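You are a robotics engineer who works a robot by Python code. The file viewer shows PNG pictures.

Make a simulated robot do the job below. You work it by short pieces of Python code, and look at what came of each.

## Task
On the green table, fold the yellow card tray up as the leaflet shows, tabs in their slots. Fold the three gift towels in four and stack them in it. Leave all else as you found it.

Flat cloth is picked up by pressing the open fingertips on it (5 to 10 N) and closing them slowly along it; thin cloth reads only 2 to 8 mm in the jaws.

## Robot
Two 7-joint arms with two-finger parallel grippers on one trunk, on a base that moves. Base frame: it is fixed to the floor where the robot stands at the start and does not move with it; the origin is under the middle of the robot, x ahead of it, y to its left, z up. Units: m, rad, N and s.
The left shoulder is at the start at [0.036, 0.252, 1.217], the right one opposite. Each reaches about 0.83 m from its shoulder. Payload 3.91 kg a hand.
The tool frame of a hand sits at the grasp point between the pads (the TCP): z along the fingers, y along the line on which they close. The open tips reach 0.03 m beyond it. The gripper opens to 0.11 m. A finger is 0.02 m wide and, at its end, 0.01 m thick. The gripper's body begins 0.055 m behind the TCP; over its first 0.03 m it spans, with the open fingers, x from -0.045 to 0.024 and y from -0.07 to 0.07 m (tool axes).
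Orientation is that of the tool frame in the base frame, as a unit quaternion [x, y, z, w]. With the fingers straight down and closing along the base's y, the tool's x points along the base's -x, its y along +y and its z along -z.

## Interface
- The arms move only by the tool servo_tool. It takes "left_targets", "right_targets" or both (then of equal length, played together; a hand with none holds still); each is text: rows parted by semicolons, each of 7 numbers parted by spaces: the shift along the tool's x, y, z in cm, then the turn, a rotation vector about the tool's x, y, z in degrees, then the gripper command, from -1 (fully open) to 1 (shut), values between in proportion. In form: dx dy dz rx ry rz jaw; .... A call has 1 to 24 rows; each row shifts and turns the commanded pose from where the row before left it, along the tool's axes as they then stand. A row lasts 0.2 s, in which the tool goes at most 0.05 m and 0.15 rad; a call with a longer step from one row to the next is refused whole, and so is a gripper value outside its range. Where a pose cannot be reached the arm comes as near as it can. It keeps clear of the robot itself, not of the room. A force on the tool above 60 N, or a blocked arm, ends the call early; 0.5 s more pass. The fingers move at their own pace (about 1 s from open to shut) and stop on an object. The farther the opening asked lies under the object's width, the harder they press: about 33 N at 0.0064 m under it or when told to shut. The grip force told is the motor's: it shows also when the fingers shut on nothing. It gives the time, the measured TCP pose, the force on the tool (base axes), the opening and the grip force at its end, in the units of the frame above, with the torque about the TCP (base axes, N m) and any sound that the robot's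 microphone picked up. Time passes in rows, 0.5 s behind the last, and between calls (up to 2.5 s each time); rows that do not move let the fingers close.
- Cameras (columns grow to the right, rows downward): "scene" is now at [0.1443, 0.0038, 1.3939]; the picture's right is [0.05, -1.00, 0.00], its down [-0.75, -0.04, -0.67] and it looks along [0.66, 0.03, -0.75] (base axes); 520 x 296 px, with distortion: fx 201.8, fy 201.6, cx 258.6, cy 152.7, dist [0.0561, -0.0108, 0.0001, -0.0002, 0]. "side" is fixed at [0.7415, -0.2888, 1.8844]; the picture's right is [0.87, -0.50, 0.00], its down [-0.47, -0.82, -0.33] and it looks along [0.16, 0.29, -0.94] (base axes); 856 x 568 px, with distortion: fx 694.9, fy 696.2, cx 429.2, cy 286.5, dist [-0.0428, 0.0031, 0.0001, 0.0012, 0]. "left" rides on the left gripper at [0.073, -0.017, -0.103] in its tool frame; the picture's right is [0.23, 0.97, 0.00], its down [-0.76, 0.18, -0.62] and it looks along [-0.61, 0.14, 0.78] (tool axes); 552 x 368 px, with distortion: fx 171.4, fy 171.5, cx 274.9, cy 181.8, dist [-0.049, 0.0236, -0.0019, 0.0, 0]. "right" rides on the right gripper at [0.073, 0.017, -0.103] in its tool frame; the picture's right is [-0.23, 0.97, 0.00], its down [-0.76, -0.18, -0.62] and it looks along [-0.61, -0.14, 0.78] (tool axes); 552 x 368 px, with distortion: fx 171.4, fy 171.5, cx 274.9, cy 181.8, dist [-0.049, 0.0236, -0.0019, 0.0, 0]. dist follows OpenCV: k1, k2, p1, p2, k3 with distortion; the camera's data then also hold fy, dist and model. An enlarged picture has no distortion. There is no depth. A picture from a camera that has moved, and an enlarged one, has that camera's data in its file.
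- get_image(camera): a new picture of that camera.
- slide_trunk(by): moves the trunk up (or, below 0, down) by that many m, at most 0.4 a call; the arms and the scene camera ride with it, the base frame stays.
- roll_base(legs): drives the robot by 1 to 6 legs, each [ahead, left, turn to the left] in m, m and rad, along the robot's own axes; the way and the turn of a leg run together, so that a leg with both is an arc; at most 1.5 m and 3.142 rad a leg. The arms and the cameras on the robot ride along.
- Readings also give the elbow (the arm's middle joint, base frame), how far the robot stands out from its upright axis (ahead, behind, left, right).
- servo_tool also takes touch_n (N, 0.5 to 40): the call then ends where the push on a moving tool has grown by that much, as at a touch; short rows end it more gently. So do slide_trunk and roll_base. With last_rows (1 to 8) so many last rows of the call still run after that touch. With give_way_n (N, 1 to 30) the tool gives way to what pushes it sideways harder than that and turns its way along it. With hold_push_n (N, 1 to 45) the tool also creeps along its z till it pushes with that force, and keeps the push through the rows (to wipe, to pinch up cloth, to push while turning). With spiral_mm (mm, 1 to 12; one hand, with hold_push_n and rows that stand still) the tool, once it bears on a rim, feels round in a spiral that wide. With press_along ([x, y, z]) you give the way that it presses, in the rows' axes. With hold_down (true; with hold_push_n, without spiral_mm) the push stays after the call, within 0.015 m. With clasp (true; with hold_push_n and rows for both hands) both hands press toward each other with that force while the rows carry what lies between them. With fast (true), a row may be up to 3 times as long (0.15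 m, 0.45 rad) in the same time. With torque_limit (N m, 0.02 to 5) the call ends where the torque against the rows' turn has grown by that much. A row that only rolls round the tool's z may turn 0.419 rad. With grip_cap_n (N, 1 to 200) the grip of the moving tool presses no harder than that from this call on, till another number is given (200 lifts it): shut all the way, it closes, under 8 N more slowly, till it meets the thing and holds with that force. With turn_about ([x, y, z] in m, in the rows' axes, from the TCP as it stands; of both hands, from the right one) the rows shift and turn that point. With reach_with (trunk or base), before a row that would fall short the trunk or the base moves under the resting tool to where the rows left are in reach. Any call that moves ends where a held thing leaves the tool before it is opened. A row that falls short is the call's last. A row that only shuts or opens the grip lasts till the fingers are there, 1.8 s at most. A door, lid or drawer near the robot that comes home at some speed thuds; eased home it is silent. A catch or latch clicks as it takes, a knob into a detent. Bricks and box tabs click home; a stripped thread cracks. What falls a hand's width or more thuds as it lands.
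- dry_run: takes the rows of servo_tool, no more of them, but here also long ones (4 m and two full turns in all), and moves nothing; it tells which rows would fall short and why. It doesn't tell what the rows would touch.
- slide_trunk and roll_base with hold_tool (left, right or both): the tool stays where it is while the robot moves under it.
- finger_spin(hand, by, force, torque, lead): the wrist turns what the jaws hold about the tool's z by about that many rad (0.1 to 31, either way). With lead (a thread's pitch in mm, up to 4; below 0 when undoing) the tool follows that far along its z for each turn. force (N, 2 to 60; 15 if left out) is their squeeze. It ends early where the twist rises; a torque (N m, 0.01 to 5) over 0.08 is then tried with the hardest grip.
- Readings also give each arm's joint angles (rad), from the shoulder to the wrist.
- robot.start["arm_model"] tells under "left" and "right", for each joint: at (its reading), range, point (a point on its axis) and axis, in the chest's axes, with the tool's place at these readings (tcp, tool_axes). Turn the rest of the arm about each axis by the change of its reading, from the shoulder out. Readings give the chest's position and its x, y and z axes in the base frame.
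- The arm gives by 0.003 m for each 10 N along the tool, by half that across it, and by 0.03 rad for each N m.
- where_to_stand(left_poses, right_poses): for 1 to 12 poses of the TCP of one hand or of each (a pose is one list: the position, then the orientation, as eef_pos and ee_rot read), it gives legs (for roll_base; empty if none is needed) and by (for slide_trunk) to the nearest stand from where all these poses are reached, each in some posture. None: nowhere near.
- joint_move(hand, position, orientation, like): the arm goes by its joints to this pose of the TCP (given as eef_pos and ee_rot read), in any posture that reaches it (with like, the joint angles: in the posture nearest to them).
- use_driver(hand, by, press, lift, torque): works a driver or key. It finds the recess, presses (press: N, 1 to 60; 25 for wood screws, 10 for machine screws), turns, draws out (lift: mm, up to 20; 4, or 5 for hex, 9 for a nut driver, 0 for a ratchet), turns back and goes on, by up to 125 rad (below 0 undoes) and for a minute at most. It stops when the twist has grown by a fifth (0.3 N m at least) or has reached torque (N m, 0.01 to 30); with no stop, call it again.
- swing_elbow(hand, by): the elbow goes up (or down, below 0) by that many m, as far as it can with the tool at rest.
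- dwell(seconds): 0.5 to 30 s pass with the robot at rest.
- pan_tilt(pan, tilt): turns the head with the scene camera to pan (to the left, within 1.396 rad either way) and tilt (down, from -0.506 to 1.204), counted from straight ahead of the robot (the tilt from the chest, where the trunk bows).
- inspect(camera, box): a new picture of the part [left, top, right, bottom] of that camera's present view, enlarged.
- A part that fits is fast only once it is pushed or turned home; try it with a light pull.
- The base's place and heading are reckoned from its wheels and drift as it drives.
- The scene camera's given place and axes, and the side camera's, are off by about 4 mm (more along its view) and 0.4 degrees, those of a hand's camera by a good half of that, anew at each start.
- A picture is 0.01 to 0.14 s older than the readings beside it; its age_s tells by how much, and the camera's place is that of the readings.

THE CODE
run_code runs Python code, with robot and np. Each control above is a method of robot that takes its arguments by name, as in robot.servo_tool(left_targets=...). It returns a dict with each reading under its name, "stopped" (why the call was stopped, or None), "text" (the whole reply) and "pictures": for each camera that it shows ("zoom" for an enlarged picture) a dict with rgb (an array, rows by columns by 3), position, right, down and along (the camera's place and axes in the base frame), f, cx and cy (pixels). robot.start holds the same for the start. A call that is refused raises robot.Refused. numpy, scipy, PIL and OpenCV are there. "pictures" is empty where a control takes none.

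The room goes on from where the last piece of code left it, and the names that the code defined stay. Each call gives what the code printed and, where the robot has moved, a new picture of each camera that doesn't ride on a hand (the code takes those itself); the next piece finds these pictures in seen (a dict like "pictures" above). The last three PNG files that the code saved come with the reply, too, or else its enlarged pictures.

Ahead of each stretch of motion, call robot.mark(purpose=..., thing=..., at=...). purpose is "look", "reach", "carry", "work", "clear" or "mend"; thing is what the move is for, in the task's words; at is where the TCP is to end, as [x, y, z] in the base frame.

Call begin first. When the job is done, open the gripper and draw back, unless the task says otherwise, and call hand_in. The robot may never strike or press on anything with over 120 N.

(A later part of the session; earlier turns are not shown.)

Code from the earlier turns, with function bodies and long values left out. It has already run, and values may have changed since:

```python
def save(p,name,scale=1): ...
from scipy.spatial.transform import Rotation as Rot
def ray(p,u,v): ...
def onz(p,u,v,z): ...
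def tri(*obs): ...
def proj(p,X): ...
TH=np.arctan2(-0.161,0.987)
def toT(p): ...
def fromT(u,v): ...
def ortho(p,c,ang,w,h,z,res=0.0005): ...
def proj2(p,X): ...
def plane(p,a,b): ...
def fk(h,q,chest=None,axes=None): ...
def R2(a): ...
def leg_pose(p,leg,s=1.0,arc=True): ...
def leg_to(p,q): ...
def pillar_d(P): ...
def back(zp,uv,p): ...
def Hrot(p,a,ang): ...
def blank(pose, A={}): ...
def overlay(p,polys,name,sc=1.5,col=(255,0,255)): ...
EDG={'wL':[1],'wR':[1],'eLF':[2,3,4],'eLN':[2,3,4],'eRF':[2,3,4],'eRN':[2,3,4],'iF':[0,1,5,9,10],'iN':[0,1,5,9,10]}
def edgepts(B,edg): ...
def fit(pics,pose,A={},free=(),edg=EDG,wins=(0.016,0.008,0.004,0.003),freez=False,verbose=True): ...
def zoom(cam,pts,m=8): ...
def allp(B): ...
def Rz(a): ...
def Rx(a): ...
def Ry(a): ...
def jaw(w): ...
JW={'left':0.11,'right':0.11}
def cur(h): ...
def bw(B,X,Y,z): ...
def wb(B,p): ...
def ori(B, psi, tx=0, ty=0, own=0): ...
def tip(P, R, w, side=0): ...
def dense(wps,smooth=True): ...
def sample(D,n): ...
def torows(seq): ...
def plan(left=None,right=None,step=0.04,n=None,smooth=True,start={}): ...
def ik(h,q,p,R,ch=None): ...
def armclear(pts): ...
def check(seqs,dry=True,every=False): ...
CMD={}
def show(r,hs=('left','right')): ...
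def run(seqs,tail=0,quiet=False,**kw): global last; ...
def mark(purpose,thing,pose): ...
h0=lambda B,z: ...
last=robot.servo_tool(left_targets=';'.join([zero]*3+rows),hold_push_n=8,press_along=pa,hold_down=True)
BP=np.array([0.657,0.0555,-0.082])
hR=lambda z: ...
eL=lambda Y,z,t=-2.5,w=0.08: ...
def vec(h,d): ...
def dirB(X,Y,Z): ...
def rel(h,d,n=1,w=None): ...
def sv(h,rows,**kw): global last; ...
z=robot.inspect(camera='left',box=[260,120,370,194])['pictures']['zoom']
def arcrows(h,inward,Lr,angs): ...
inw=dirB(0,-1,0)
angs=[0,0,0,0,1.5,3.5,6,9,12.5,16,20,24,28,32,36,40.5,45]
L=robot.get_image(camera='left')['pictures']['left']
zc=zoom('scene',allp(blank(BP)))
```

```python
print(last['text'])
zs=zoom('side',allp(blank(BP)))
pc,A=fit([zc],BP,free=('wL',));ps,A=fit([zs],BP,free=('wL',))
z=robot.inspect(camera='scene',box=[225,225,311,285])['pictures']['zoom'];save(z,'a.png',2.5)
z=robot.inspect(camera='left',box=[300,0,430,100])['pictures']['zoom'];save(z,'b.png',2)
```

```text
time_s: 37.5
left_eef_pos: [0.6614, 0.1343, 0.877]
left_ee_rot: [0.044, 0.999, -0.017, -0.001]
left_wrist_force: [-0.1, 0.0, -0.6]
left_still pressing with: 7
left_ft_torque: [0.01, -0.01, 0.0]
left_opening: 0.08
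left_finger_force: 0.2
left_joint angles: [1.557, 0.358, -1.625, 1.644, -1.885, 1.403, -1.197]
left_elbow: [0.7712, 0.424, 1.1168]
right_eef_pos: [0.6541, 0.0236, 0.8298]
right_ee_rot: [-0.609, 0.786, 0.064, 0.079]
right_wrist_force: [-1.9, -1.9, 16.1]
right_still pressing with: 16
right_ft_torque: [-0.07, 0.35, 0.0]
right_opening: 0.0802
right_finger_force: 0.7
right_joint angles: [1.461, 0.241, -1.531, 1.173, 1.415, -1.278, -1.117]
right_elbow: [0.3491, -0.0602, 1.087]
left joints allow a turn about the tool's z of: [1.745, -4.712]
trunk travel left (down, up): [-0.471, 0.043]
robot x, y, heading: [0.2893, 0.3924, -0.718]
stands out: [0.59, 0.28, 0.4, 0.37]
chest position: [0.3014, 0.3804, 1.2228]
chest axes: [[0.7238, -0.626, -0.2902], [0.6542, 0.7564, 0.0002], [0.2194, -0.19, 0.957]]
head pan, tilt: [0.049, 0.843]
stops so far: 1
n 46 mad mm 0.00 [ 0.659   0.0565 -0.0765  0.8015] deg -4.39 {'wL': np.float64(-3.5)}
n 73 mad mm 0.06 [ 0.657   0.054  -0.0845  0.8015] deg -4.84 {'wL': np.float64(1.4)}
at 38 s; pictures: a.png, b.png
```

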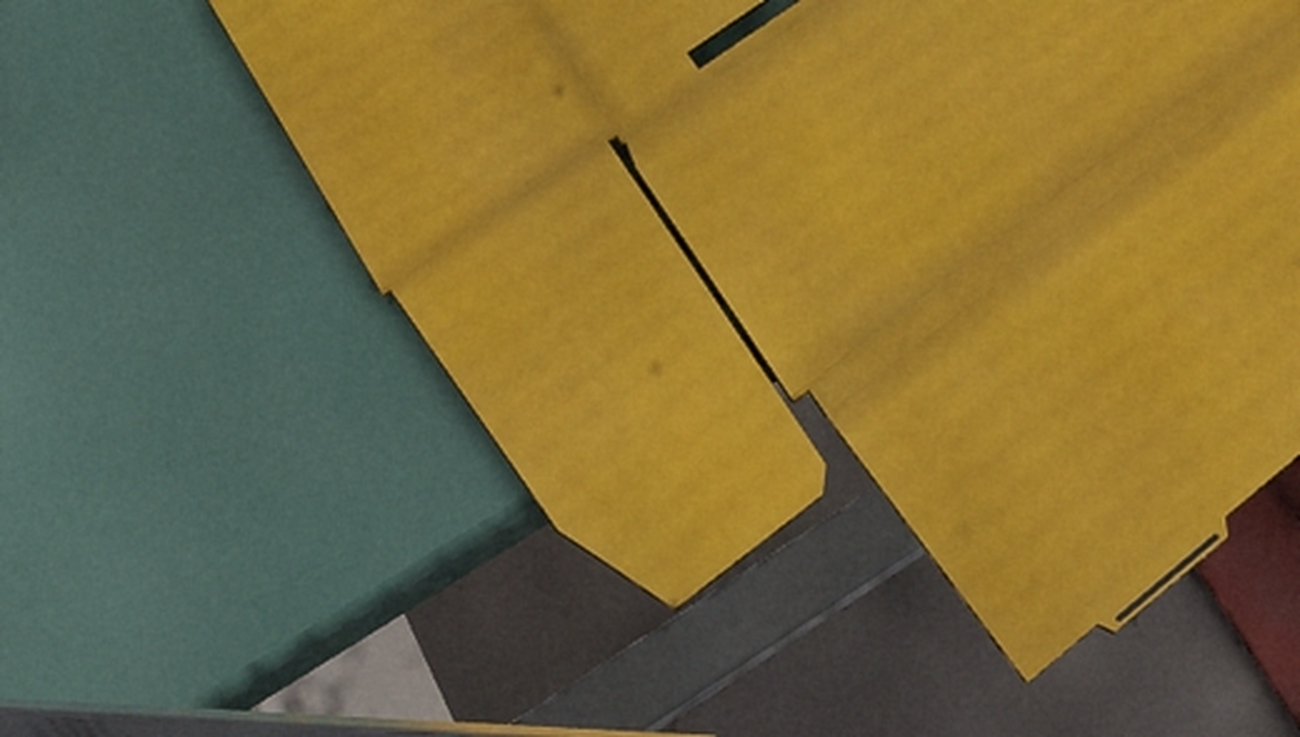

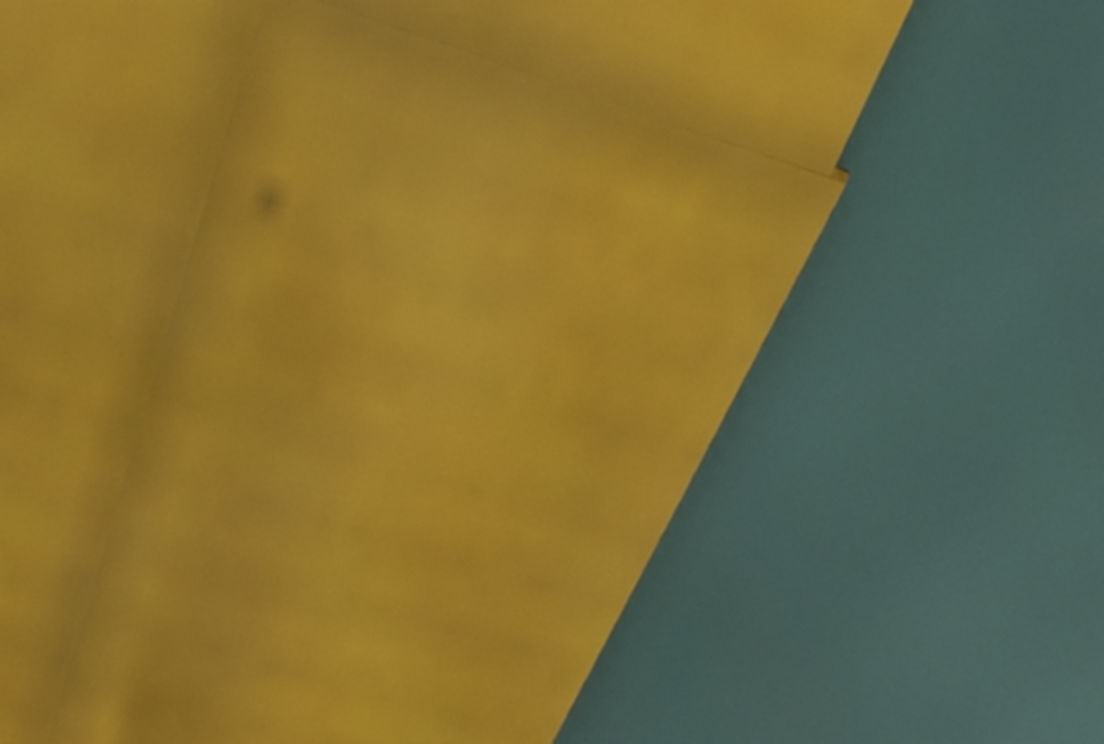

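```python
BP=np.array([0.6565,0.0547,-0.085])
mark('mend','yellow card tray',eL(0.157,0.002))
run(plan(left=[eL(0.153,0.025,-3),eL(0.1575,0.007,-3)],step=0.025))
sv('left',rel('left',[0,0,-0.007],4),touch_n=2.5)
JW['left']=0.0
sv('left',rel('left',[0,0,0],3),grip_cap_n=3)
print(last['right_wrist_force'],last['right_eef_pos'])
z=robot.inspect(camera='left',box=[260,120,370,194])['pictures']['zoom'];save(z,'a.png',2)
```

```text
left pos [0.6671, 0.1725, 0.8389] tipB [  0.6 116.7   8.9] F [0.5, -0.1, 0.1] Fb [ 0.5 -0.1] T [0.03, 0.08, 0.0] open 0.08 0.0 q [ 1.49  0.46 -1.67  1.74 -1.98  1.32 -1.18] pillar 0.734
  >> left joints allow a turn about the tool's z of: [1.92, -4.887]
left pos [0.6667, 0.1723, 0.8339] tipB [  0.2 116.5   3.9] F [-0.1, -0.3, 0.3] Fb [-0.1 -0.3] T [0.05, -0.01, 0.0] open 0.08 0.0 q [ 1.48  0.46 -1.67  1.73 -1.98  1.32 -1.18] pillar 0.732
  >> left joints allow a turn about the tool's z of: [1.92, -4.887]
  >> stopped in row 4 (left hand): the force on the tool changed by as much as was asked; the commanded pose now lies on the row's line, as far along as the tool got
left pos [0.6672, 0.1759, 0.8332] tipB [  0.3 120.2   3.2] F [-0.7, 5.6, 0.0] Fb [-1.2  5.5] T [0.21, 0.02, 0.02] open 0.0658 2.6 q [ 1.48  0.46 -1.67  1.73 -1.98  1.32 -1.18] pillar 0.735
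  >> left_mean force: [-0.77, 4.75, 0.15]
  >> right_mean force: [-1.53, -2.16, 15.78]
  >> left joints allow a turn about the tool's z of: [1.92, -4.887]
[-1.4, -2.2, 15.7] [0.6541, 0.0236, 0.8298]
at 46 s; pictures: scene, side, a.png
```

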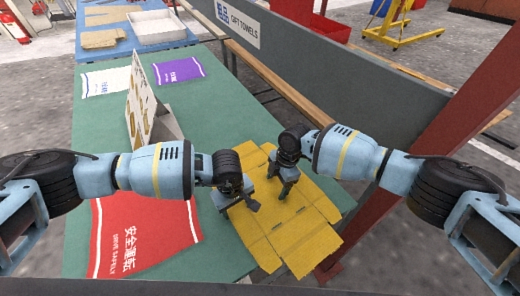

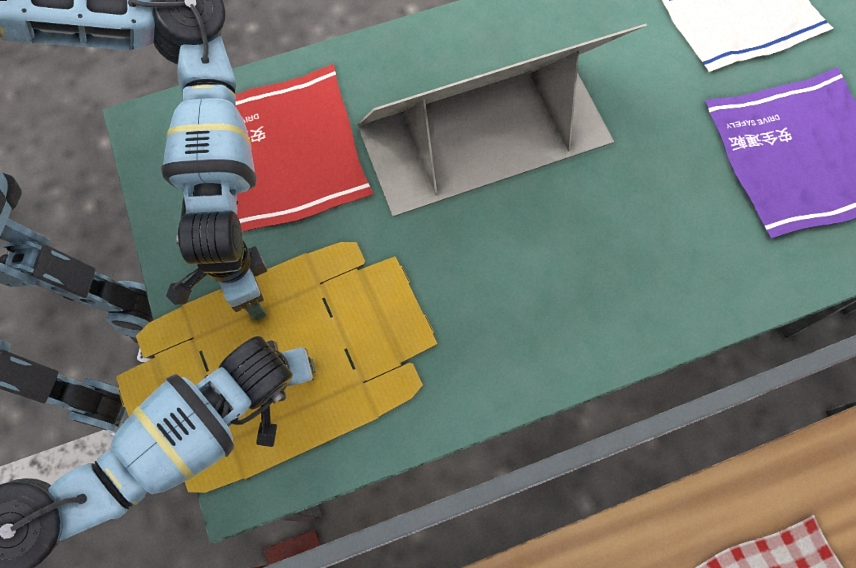

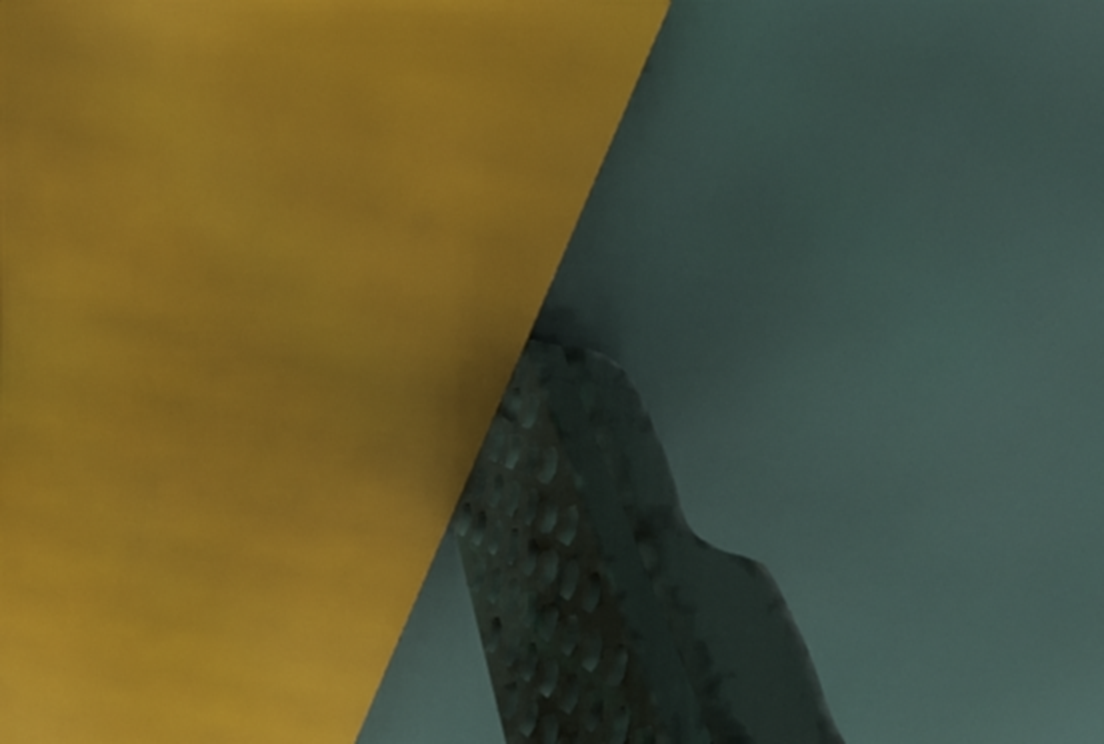

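```python
def padinfo(h,side):
    p,R,_=cur(h);w=last[h+'_opening'];P=p+R@np.array([0,side*w/2,0.03]);zb=Rz(-np.degrees(BP[2]))@R[:,2]
    print('pad',(wb(BP,P)*1000).round(1),'finger dir deg X,Y',np.degrees(np.arcsin(zb[:2])).round(2));return P
padinfo('left',1);print(last['left_ee_rot'],last['left_eef_pos'],last['left_joint angles'])
```

```text
pad [  0.2 153.1   1.6] finger dir deg X,Y [-0.23 -2.76]
[0.042, 0.999, -0.024, -0.003] [0.6672, 0.1759, 0.8332] [1.48, 0.464, -1.672, 1.73, -1.977, 1.319, -1.185]
at 46 s; pictures: none, as the robot has not moved
```

```python
def scoop(h,side,inw,axis,Lr,steps,w,down=0.0012,th0=0):
    # steps: (theta, extra lean); the pad's lower edge follows the crease's arc
    p,R,_=cur(h);P=p+R@np.array([0,side*w/2,0.03]);seq=[(p,R,JW[h])]
    for th,ph in steps:
        a=np.radians(th);a0=np.radians(th0);Rn=Rot.from_rotvec(np.array(axis)*np.radians(ph)).as_matrix()@R
        Q=P+np.array(inw)*Lr*(np.cos(a0)-np.cos(a))+[0,0,Lr*(np.sin(a)-np.sin(a0))-down]
        t=tip(Q,Rn,w,side);seq.append((t[0],t[1],JW[h]))
    return {h:seq}
s=scoop('left',1,dirB(0,-1,0),dirB(-1,0,0),0.0632,[(0,0),(0,0),(3,5),(7,12),(12,19),(18,24),(24,27)],0.066)
mark('work','yellow card tray',s['left'][-1])
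run(s);padinfo('left',1);print(last['right_wrist_force'])
L=robot.get_image(camera='left')['pictures']['left'];save(L,'l.png',2)
zc=zoom('scene',allp(blank(BP)));save(zc,'a.png',2)
```

```text
left pos [0.668, 0.1859, 0.8693] tipB [  0.4 116.7  43.3] F [0.4, -0.2, 0.1] Fb [ 0.4 -0.2] T [0.01, 0.06, -0.04] open 0.0542 0.0 q [ 1.37  0.75 -1.59  2.04 -2.3   0.95 -1.08] pillar 0.828
  >> left joints allow a turn about the tool's z of: [2.967, -5.236]
pad [  0.3 140.1  29.8] finger dir deg X,Y [  0.17 -30.04]
[-1.3, -2.7, 16.2]
at 49 s; pictures: scene, side, l.png, a.png
```

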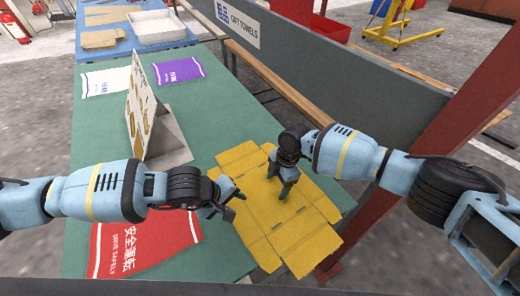

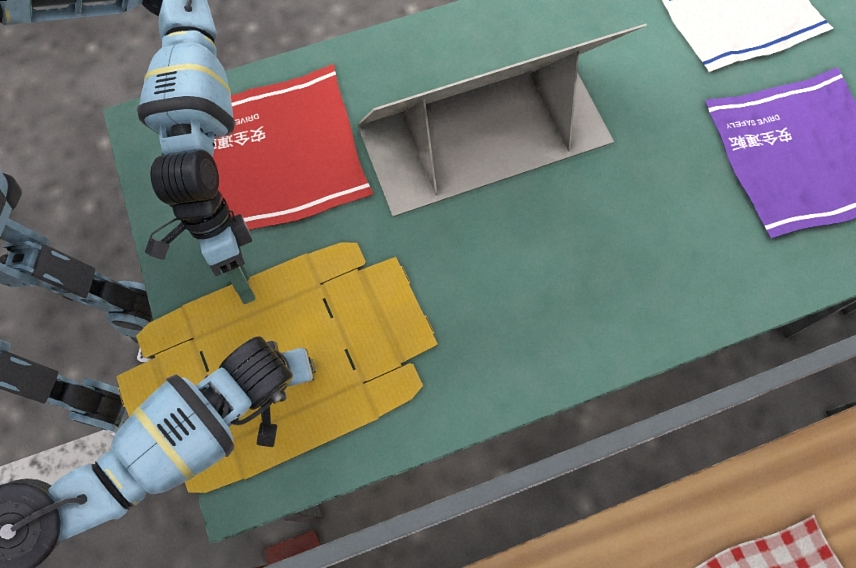

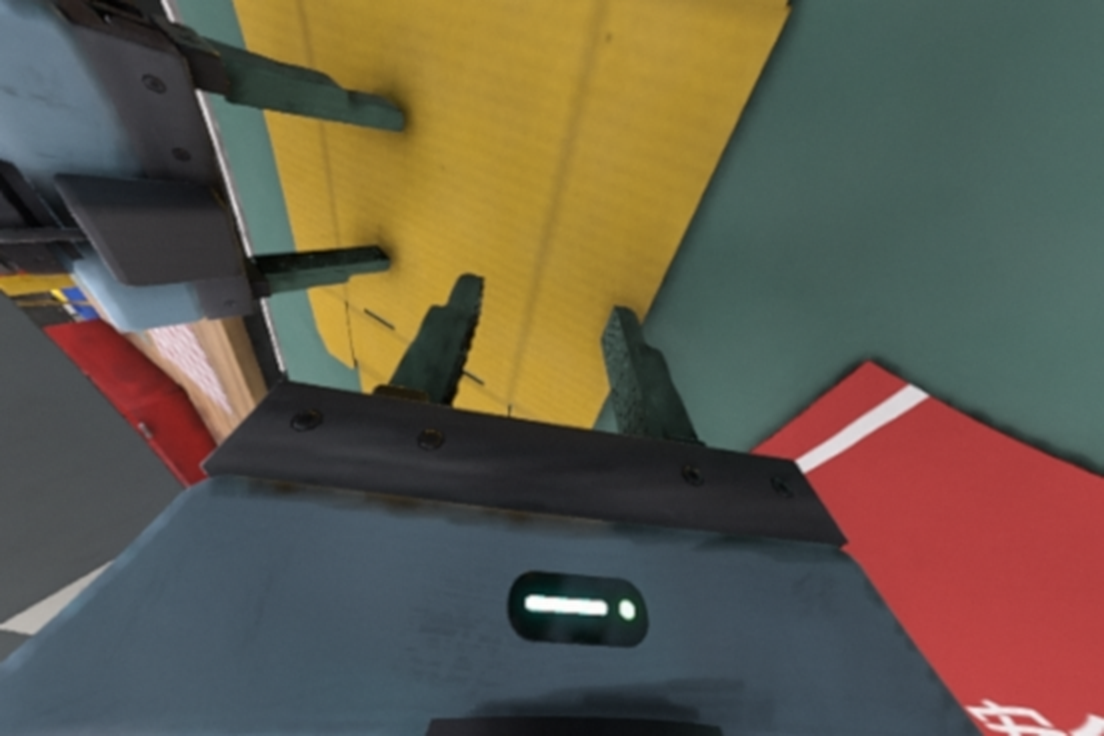

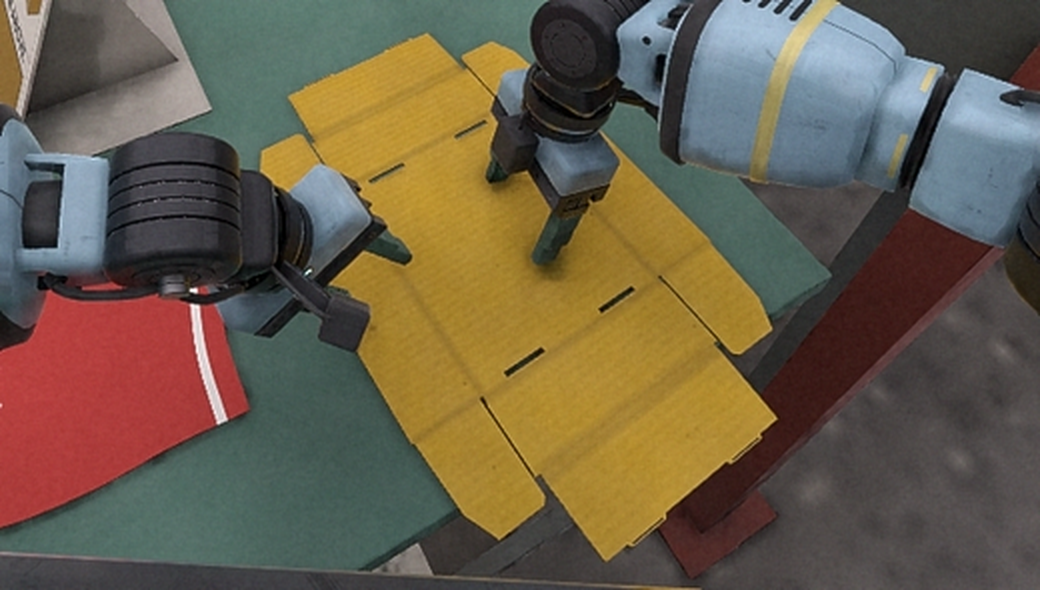

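```python
def carried(B0,B1,pose,dz=0):
    p,R,w=pose;q=wb(B0,p);return (bw(B1,q[0],q[1],q[2]+dz),Rz(np.degrees(B1[2]-B0[2]))@R,w)
def loc(B=None,A={},free=(),edg=EDG,wins=(0.016,0.008,0.004,0.003)):
    global zs,zc
    B=BP if B is None else B
    zs=zoom('side',allp(blank(B,A)),20);zc=zoom('scene',allp(blank(B,A)),10)
    ps,a=fit([zs],B[:3],A,free,edg,wins);print(' table',toT(ps).round(4),'%.1f'%np.degrees(ps[2]-TH));return ps[:3],a
B0,_=loc()
BT=np.array([*fromT(0.085,0.28),TH+np.radians(10)]);B1=B0+(BT-B0)*0.4
c=cur('right');cl=cur('left')
s=plan(right=[carried(B0,B1,c,-0.003)],n=7,start={'right':(c[0]+[0,0,-0.003],c[1],c[2])})
s['right']=[c,s['right'][0]]+s['right']
s['left']=[(cl[0],cl[1],0.11)]*len(s['right'])
mark('carry','yellow card tray',carried(B0,BT,c))
run(s,grip_cap_n=15)
Bn,_=loc(B1);print(B0,B1,Bn);overlay(zs,blank(Bn),'a.png',1.3)
```

```text
n 83 mad mm 0.33 [ 0.6572  0.0537 -0.0873  0.8015] deg -5.00 {}
 table [0.1691 0.2284] 4.3
right pos [0.6286, 0.0476, 0.83] tipB [-26.5  -3.4   0.6] F [4.5, -5.6, 20.1] Fb [ 5.  -5.2] T [-0.08, 0.51, 0.16] open 0.0792 0.0 q [ 1.44  0.3  -1.54  1.35  1.37 -1.28 -1.03] pillar 0.117
left pos [0.6679, 0.1858, 0.869] tipB [  0.3 116.5  43.1] F [0.3, -0.1, 0.1] Fb [ 0.3 -0.1] T [0.01, 0.05, -0.03] open 0.11 0.1 q [ 1.37  0.75 -1.59  2.05 -2.3   0.95 -1.09] pillar 0.828
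  >> left joints allow a turn about the tool's z of: [2.967, -5.236]
  >> right joints allow a turn about the tool's z of: [4.538, -1.92]
n 79 mad mm 0.33 [ 0.6348  0.0753 -0.0827  0.8015] deg -4.74 {}
 table [0.1435 0.2462] 4.5
[ 0.6572  0.0537 -0.0873] [ 0.6273  0.0795 -0.0473] [ 0.6348  0.0753 -0.0827]
at 53 s; pictures: scene, side, a.png
```

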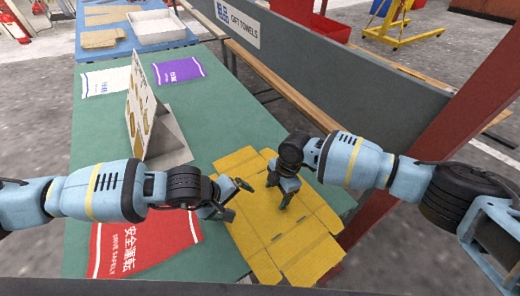

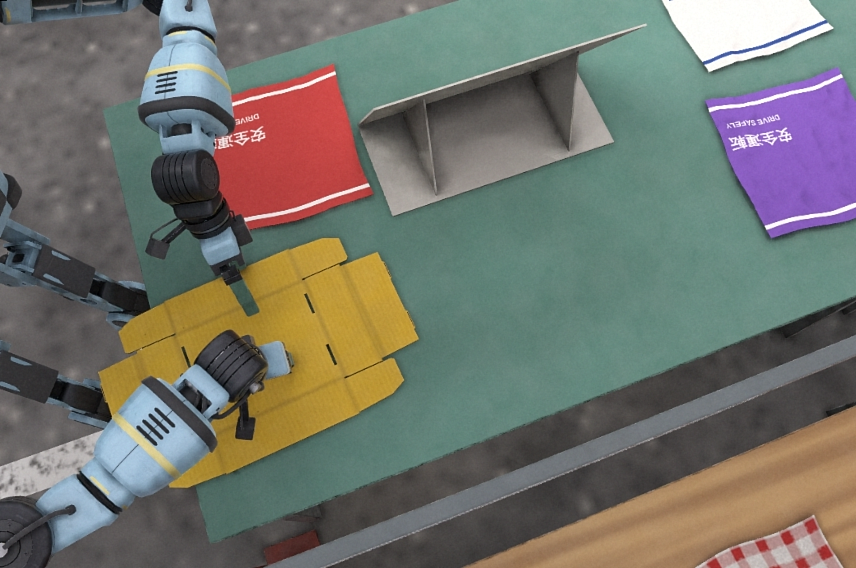

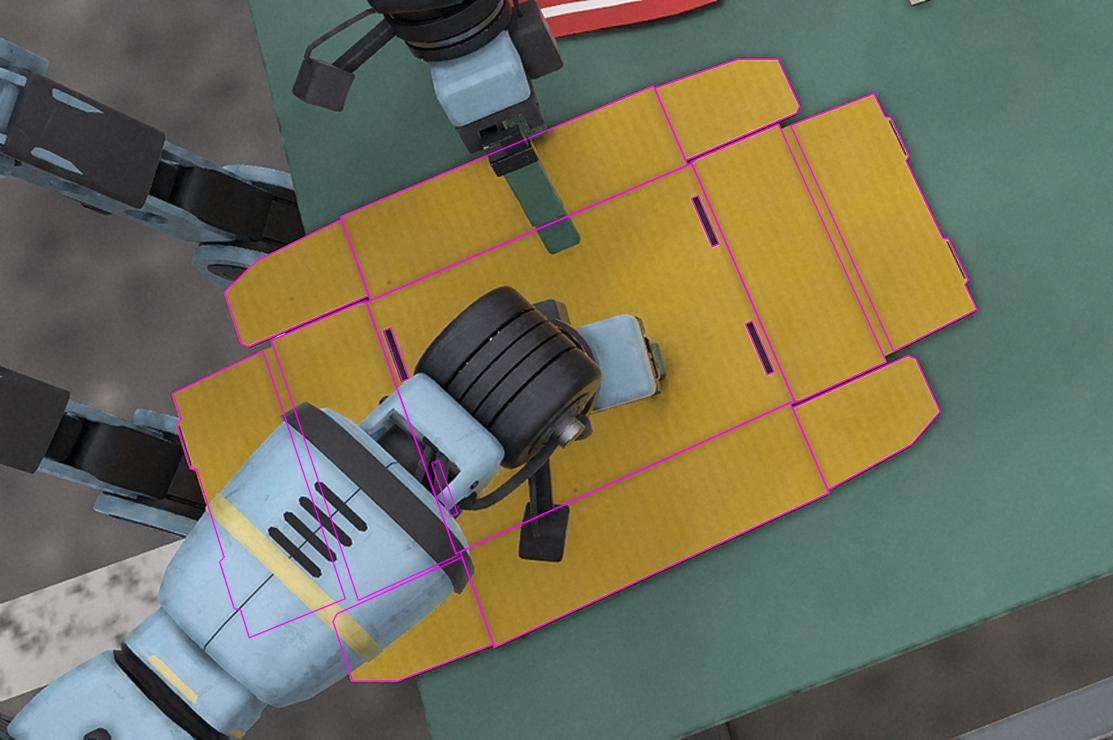

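```python
BP=Bn.copy()
p=np.array(last['robot x, y, heading']);goal=np.array([*fromT(-0.368,0.473),p[2]+np.radians(10)])
l=leg_to(p,goal);c=cur('right')[0];pe=goal[:2]+R2(goal[2]-p[2])@(c[:2]-p[:2]);print(l,toT(c),toT(pe))
mark('carry','yellow card tray',[*pe,c[2]])
last=robot.roll_base(legs=[l]);show(last);print(last['robot x, y, heading'],toT(last['robot x, y, heading']))
d=cur('right')[0]-c
Bn,_=loc(BP+[d[0]*0.95,d[1]*0.95,0.08],wins=(0.025,0.016,0.008,0.004,0.003));overlay(zs,blank(Bn),'a.png',1.3)
```

```text
[-0.0929473429004391, -0.08129437428537266, 0.17453292519943298] [0.1419 0.2178] [0.0661 0.2595]
left pos [0.5749, 0.2426, 0.8696] tipB [-70.8 146.9  43.6] F [0.1, 0.1, -0.2] Fb [0.1 0.1] T [-0.03, 0.03, -0.01] open 0.11 0.2 q [ 1.37  0.75 -1.59  2.05 -2.3   0.95 -1.09] pillar 0.846
right pos [0.5568, 0.1004, 0.83] tipB [-80.2  24.5   0.6] F [-5.6, -4.4, 23.3] Fb [-5.2 -4.8] T [-0.24, 0.26, 0.09] open 0.0792 0.1 q [ 1.44  0.31 -1.55  1.36  1.37 -1.28 -1.03] pillar 0.141
[0.168, 0.3792, -0.535] [-0.3661  0.4709]
n 70 mad mm 0.30 [ 0.5721  0.1191 -0.0796  0.8015] deg -4.56 {}
 table [0.0746 0.2792] 4.7
at 55 s; pictures: scene, side, a.png
```

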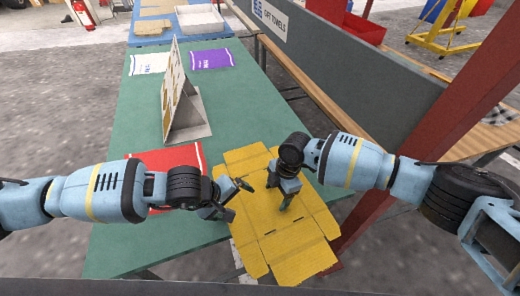

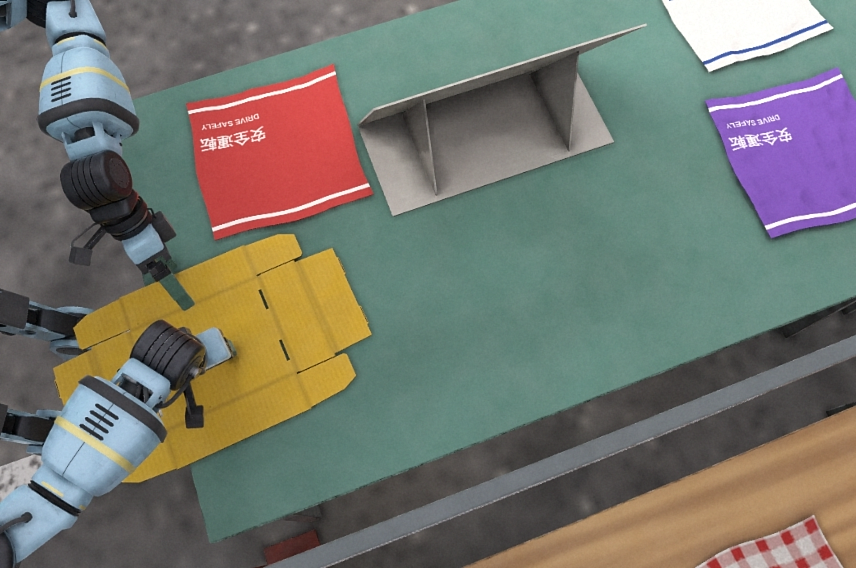

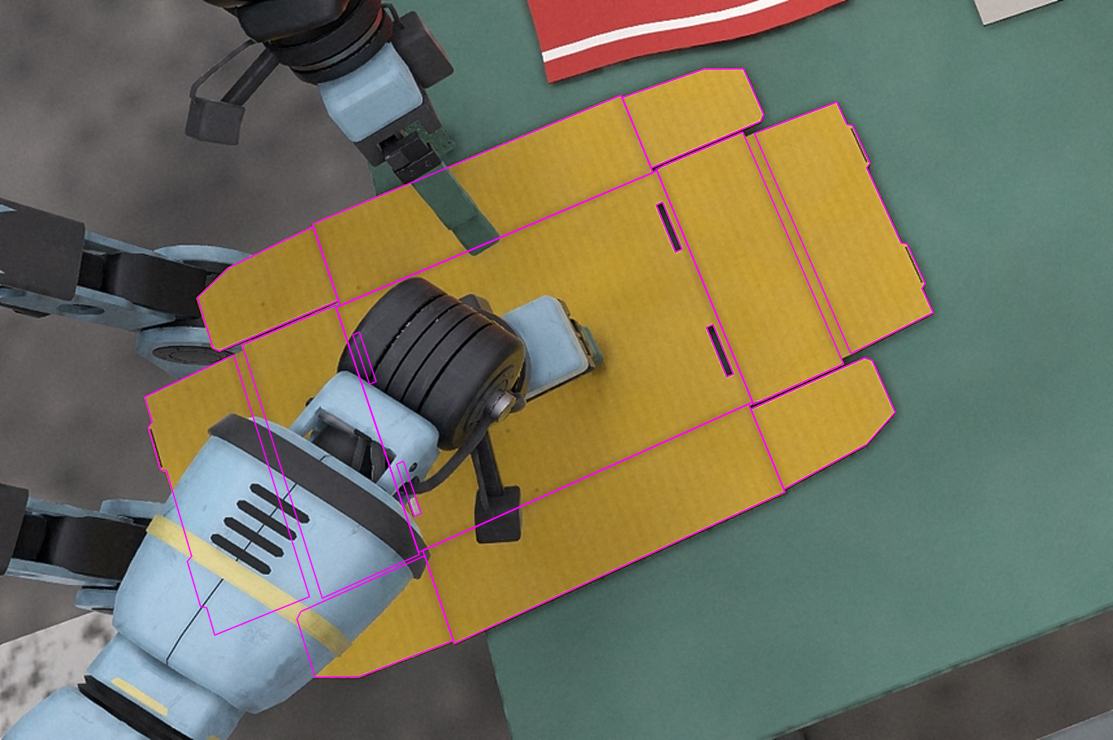

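```python
BP=Bn.copy();pc,_=fit([zc],BP)
L=robot.get_image(camera='left')['pictures']['left'];pl,_=fit([L],BP,freez=True);print(BP)
wl=lambda Y,z,t=40,w=0.045,X=-0.092:tip(bw(BP,X,Y,z),ori(BP,0,tx=-t),w,+1)
padinfo('left',1)
s=plan(left=[wl(0.176,0.022,36,0.07,-0.075),wl(0.176,0.008,39,0.05,-0.094),wl(0.166,-0.012)],step=0.025);check(s)
def wallpath(f,top):
    W=[f(0.139,-0.012)]
    for th in (15,30,45):
        a=np.radians(th);W.append(f(0.0888+0.0632*np.cos(a)-0.013,0.001+0.0632*np.sin(a)-0.0145))
    for th in list(range(60,int(top),15))+[top]:
        a=np.radians(th);W.append(f(0.0888+0.045*np.cos(a)+0.001,0.002+0.045*np.sin(a)))
    return W
check(plan(left=[wl(0.166,-0.012)]+wallpath(wl,115)))
```

```text
n 48 mad mm 0.43 [ 0.5748  0.1206 -0.0734  0.8015] deg -4.21 {}
n 25 mad mm 0.02 [ 0.5718  0.1185 -0.0848  0.8064] deg -4.86 {}
[ 0.5721  0.1191 -0.0796]
pad [-12.1 155.5  16.1] finger dir deg X,Y [  5.03 -29.55]
left rows 6 ikerr 0.0000 pillar 0.557 q [ 1.13  0.89 -1.65  2.2  -2.66  0.7  -1.09] elbow [0.01 0.85] 1.06 ext 0.343
every row is in reach
left rows 7 ikerr 0.0000 pillar 0.514 q [ 1.28  0.63 -1.59  2.13 -2.51  0.89 -1.02] elbow [0.04 0.76] 1.06 ext 0.362
every row is in reach
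at 55 s; pictures: scene, side
```

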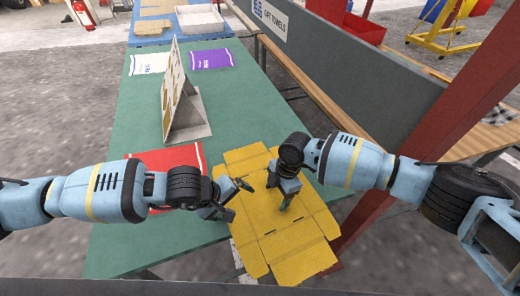

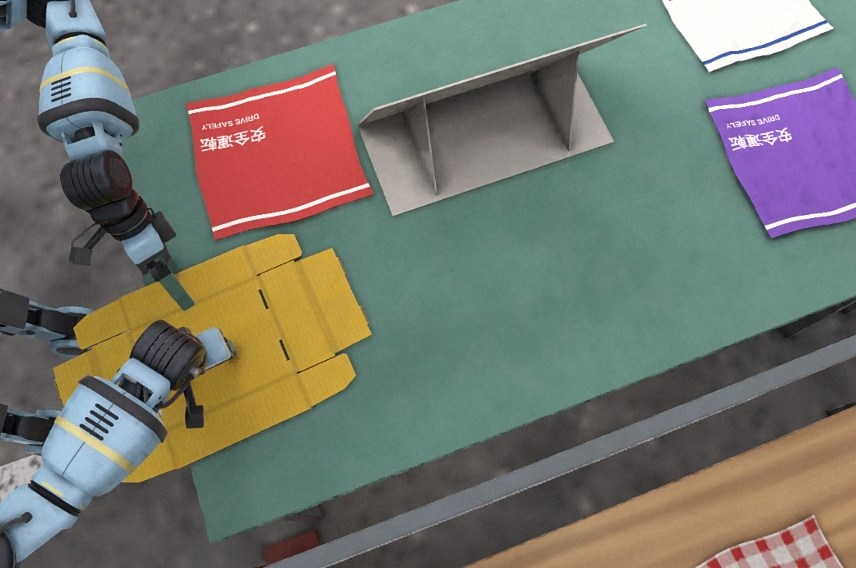

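```python
wl=lambda Y,z,t=40,w=0.045,X=-0.092:tip(bw(BP,X,Y,z+0.003),ori(BP,0,tx=-t),w,+1)
mark('reach','yellow card tray',wl(0.166,-0.012))
run(plan(left=[wl(0.176,0.022,36,0.07,-0.075),wl(0.176,0.008,39,0.05,-0.094),wl(0.166,-0.012)],step=0.022));padinfo('left',1)
WP=wallpath(wl,115)
mark('work','yellow card tray',WP[-1])
run(plan(left=WP[:4],step=0.008,start={'left':CMD['left']}),tail=2);padinfo('left',1);print(last['right_wrist_force'])
L=robot.get_image(camera='left')['pictures']['left'];save(L,'l.png',2)
zc=zoom('scene',allp(blank(BP)));save(zc,'a.png',2)
```

```text
left pos [0.4948, 0.2931, 0.8287] tipB [-91.  148.    5.7] F [0.3, 0.2, -0.1] Fb [0.3 0.2] T [-0.02, 0.05, -0.03] open 0.074 0.0 q [ 1.13  0.9  -1.64  2.21 -2.64  0.7  -1.1 ] pillar 0.902
  >> left joints allow a turn about the tool's z of: [2.269, -5.411]
pad [-91.  176.4 -18.1] finger dir deg X,Y [ -0.28 -40.03]
left pos [0.4895, 0.2516, 0.8701] tipB [-92.9 106.5  46.9] F [-1.3, 6.4, -2.1] Fb [-1.8  6.3] T [0.11, 0.14, -0.02] open 0.0454 3.1 q [ 1.21  0.78 -1.58  2.24 -2.54  0.86 -1.07] pillar 0.863
  >> left_mean force: [-1.21, 6.72, -2.03]
  >> right_mean force: [0.58, -5.44, 8.24]
  >> left joints allow a turn about the tool's z of: [2.618, -5.061]
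pad [-93.  124.1  32.5] finger dir deg X,Y [ -0.08 -39.31]
[0.5, -5.6, 8.2]
at 59 s; pictures: scene, side, l.png, a.png
```

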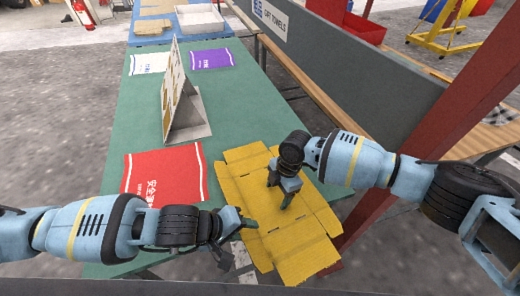

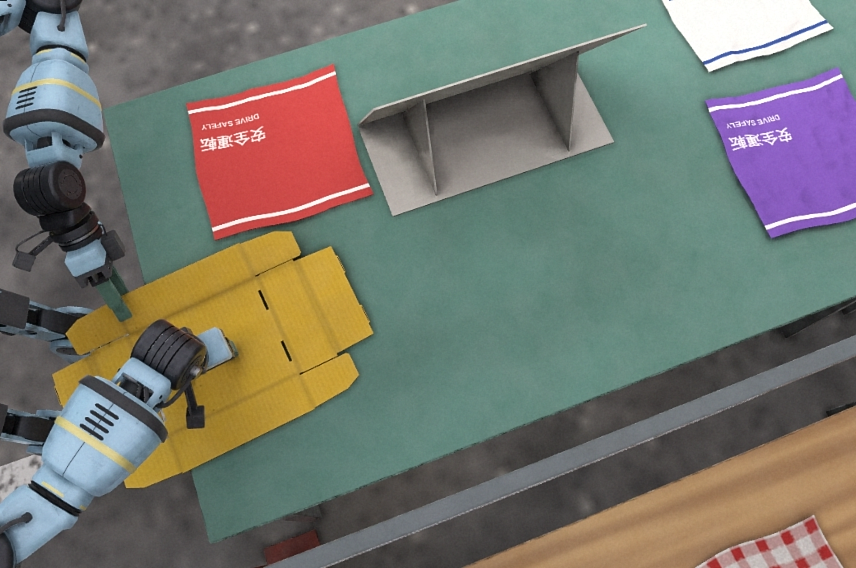

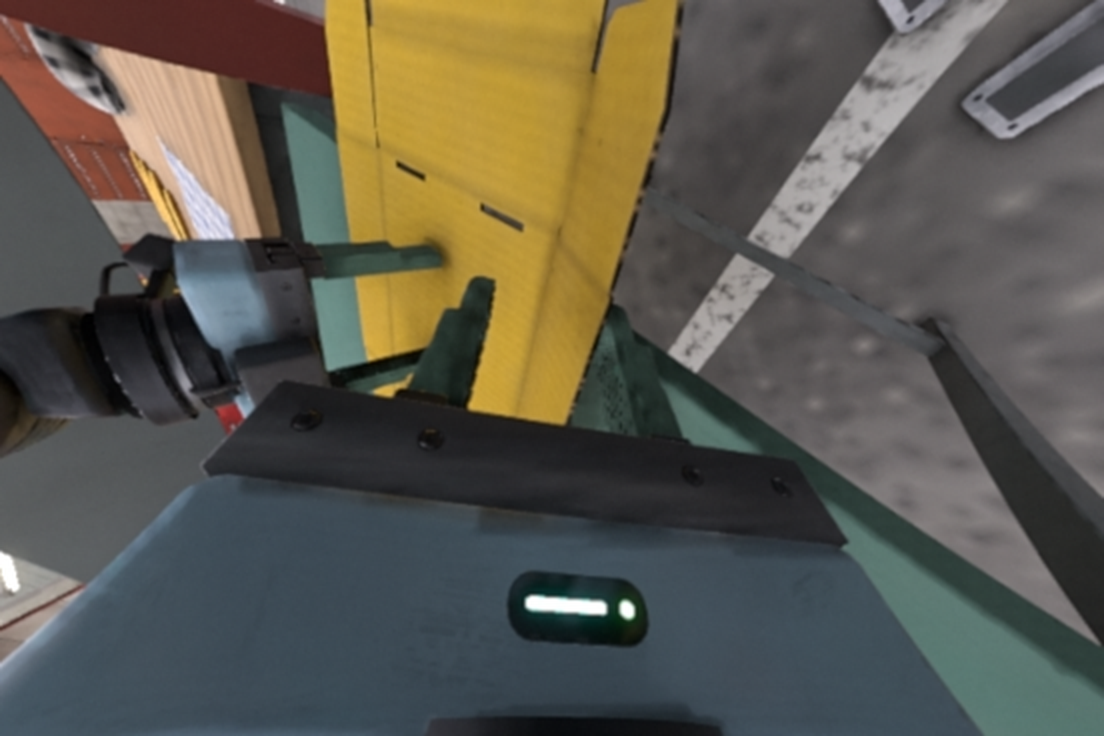

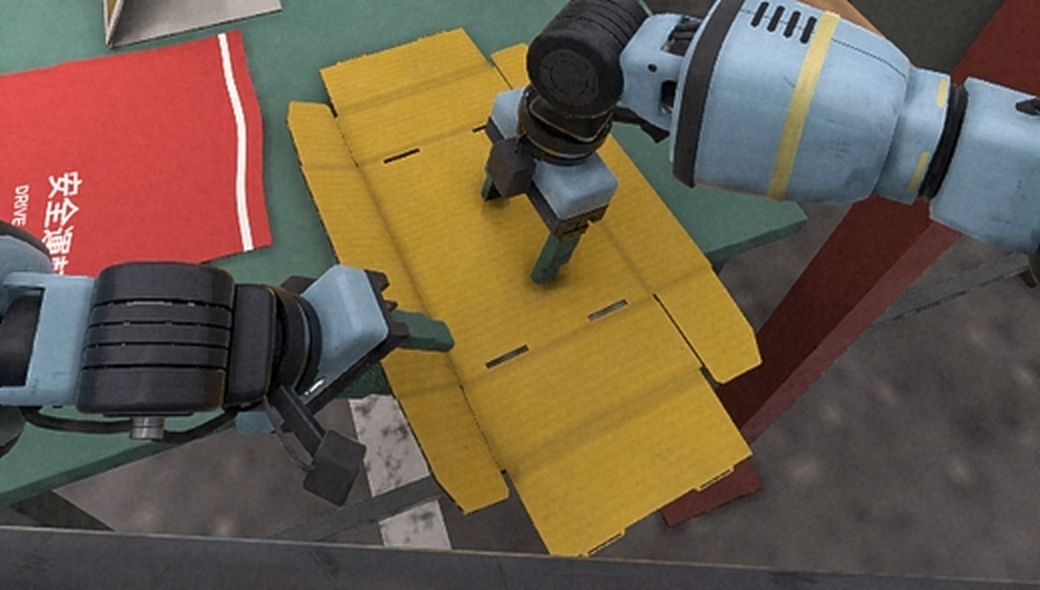

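```python
mark('work','yellow card tray',cur('right'))
sv('right',rel('right',[0,0,0],4),hold_push_n=20,press_along=vec('right',[0,0,-1]),hold_down=True)
print(last['left_wrist_force']);padinfo('left',1)
Bn,A=loc(BP,{'wL':35},('wL',));pc,Ac=fit([zc],Bn,{'wL':35},('wL',))
overlay(zs,blank(Bn,A),'a.png',1.3);overlay(zc,blank(pc,Ac),'b.png',2)
z=robot.inspect(camera='left',box=[240,110,370,210])['pictures']['zoom'];save(z,'c.png',2)
```

```text
right pos [0.5591, 0.0976, 0.8299] tipB [-11.6 -16.7   0.5] F [-1.9, -5.1, 19.2] Fb [-1.5 -5.2] T [-0.25, 0.23, 0.03] open 0.08 0.1 q [ 1.44  0.3  -1.54  1.35  1.36 -1.29 -1.03] pillar 0.142
  >> left_mean force: [-0.13, 2.42, -4.78]
  >> right_mean force: [-1.33, -4.6, 15.19]
  >> right joints allow a turn about the tool's z of: [4.538, -1.92]
[0.8, 1.7, -5.1]
pad [-92.4 120.8  33.2] finger dir deg X,Y [ -0.03 -39.92]
n 73 mad mm 0.11 [ 0.5732  0.1131 -0.0549  0.8015] deg -3.14 {'wL': np.float64(43.4)}
 table [0.0766 0.2735] 6.1
n 56 mad mm 0.09 [ 0.5763  0.1136 -0.0471  0.8015] deg -2.70 {'wL': np.float64(40.5)}
at 60 s; pictures: scene, side, a.png, b.png, c.png
```

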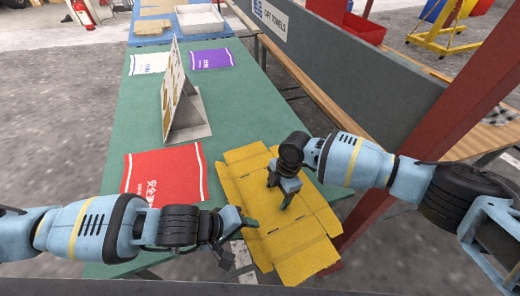

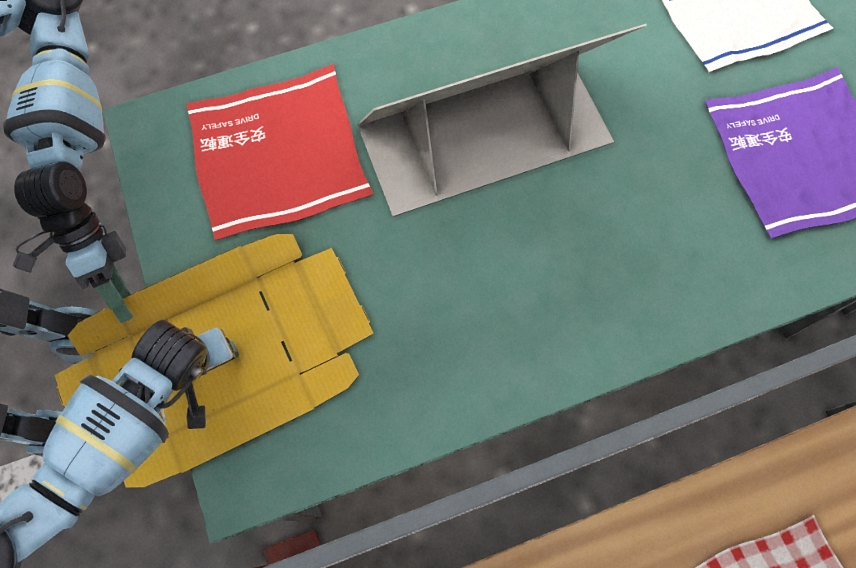

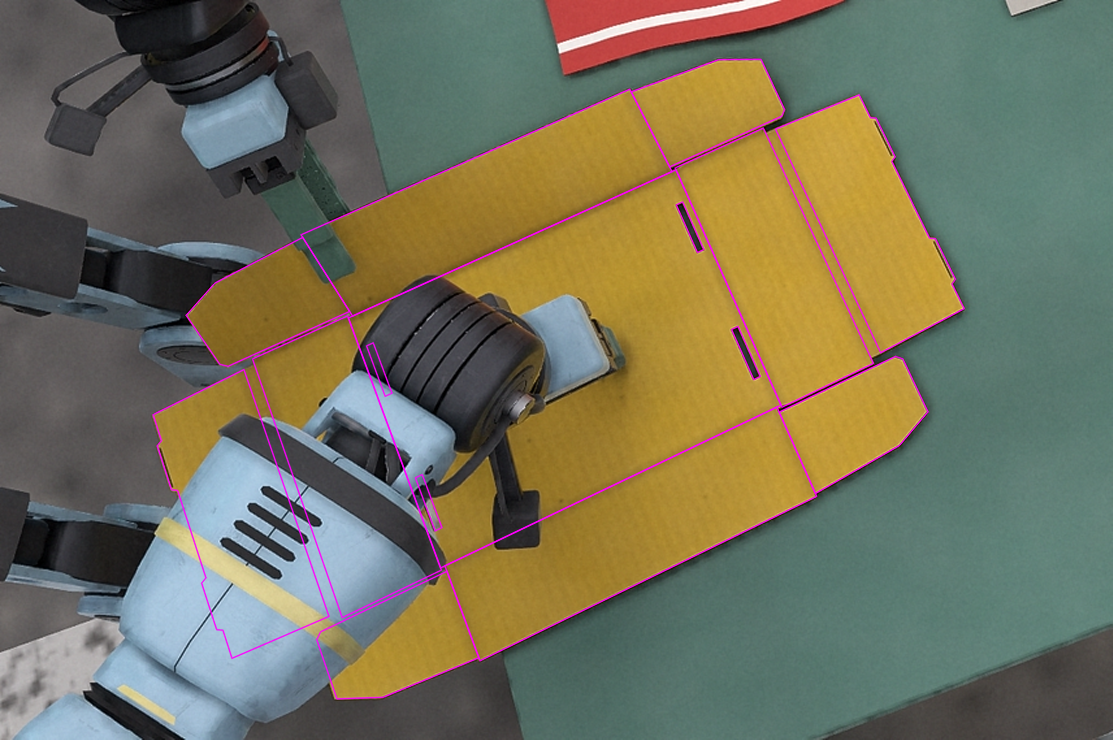

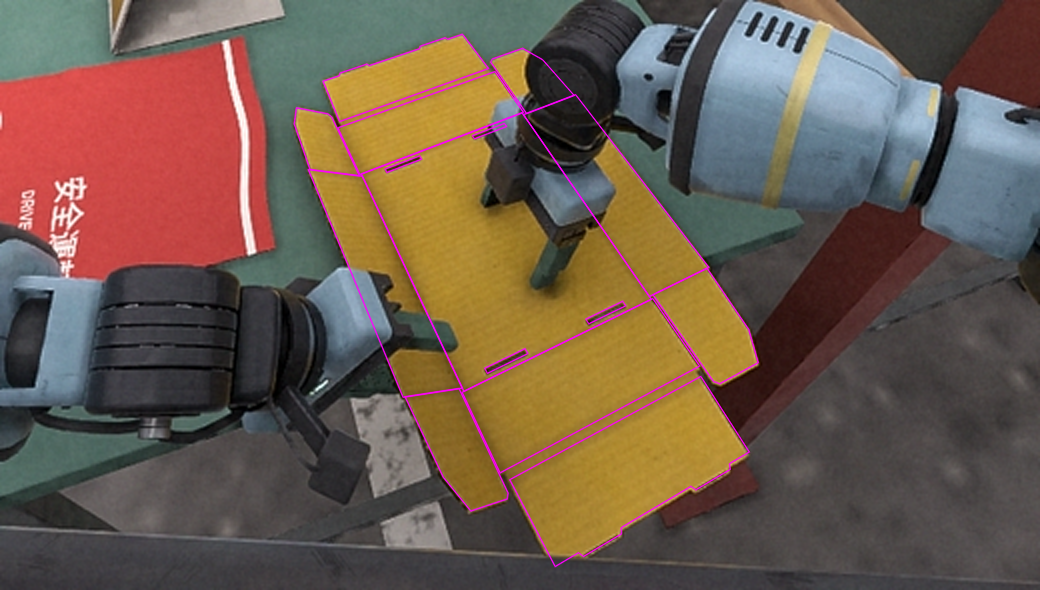

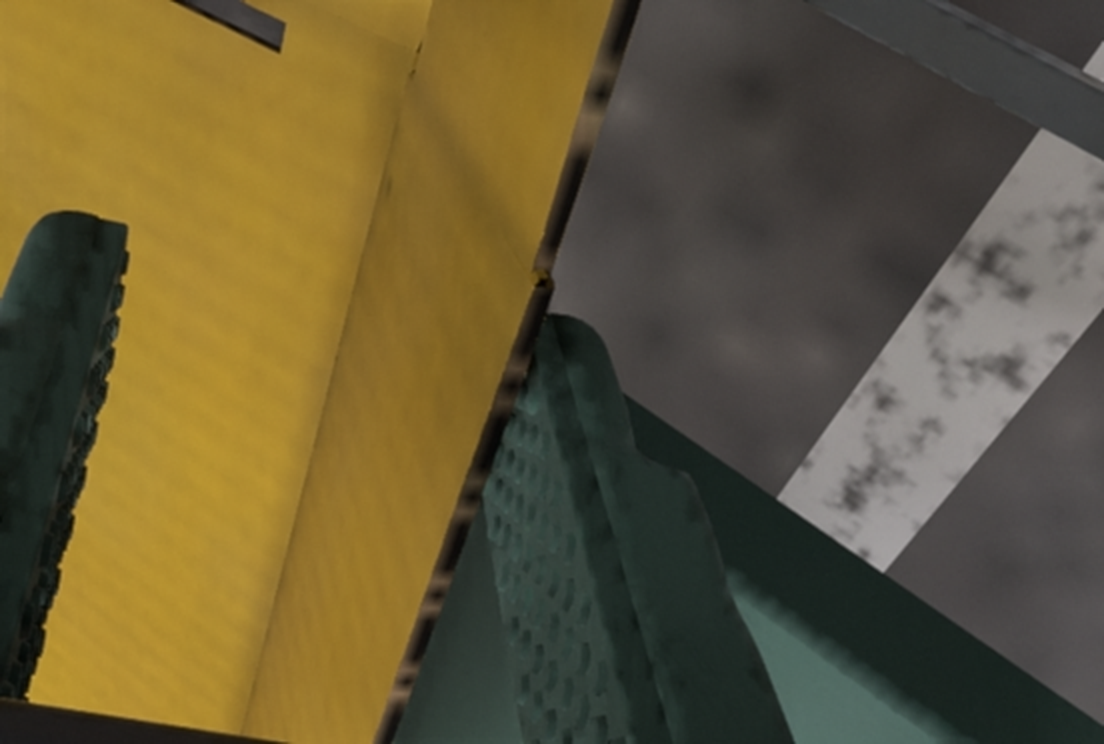

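```python
p,R,_=cur('left');w=last['left_opening']
for uv in [(545,315),(485,490),(520,400),(503,440)]:
    o,d=ray(z,uv[0]/2,uv[1]/2);o=R.T@(o-p);d=R.T@d;t=(w/2-o[1])/d[1];print(uv,((o+t*d)*1000).round(1))
print(proj2(z,[p+R@[x,w/2,0.03] for x in(0.01,-0.01)])*2, proj2(z,[p+R@[x,-w/2,0.03] for x in(0.01,-0.01)])*2)
BP=Bn.copy();padinfo('left',1)
L=robot.get_image(camera='left')['pictures']['left'];overlay(L,blank([*BP,0.805],{'wL':41}),'l.png',2)
```

```text
(545, 315) [12.  22.5 20.3]
(485, 490) [-10.5  22.5  17.5]
(520, 400) [ 2.5 22.5 17.6]
(503, 440) [-3.5 22.5 18.1]
[[527.9256 289.816 ]
 [476.4116 428.3809]] [[145.4251 206.5385]
 [122.1055 357.5502]]
pad [-90.9 128.9  33.2] finger dir deg X,Y [ -0.94 -39.9 ]
at 60 s; pictures: l.png
```

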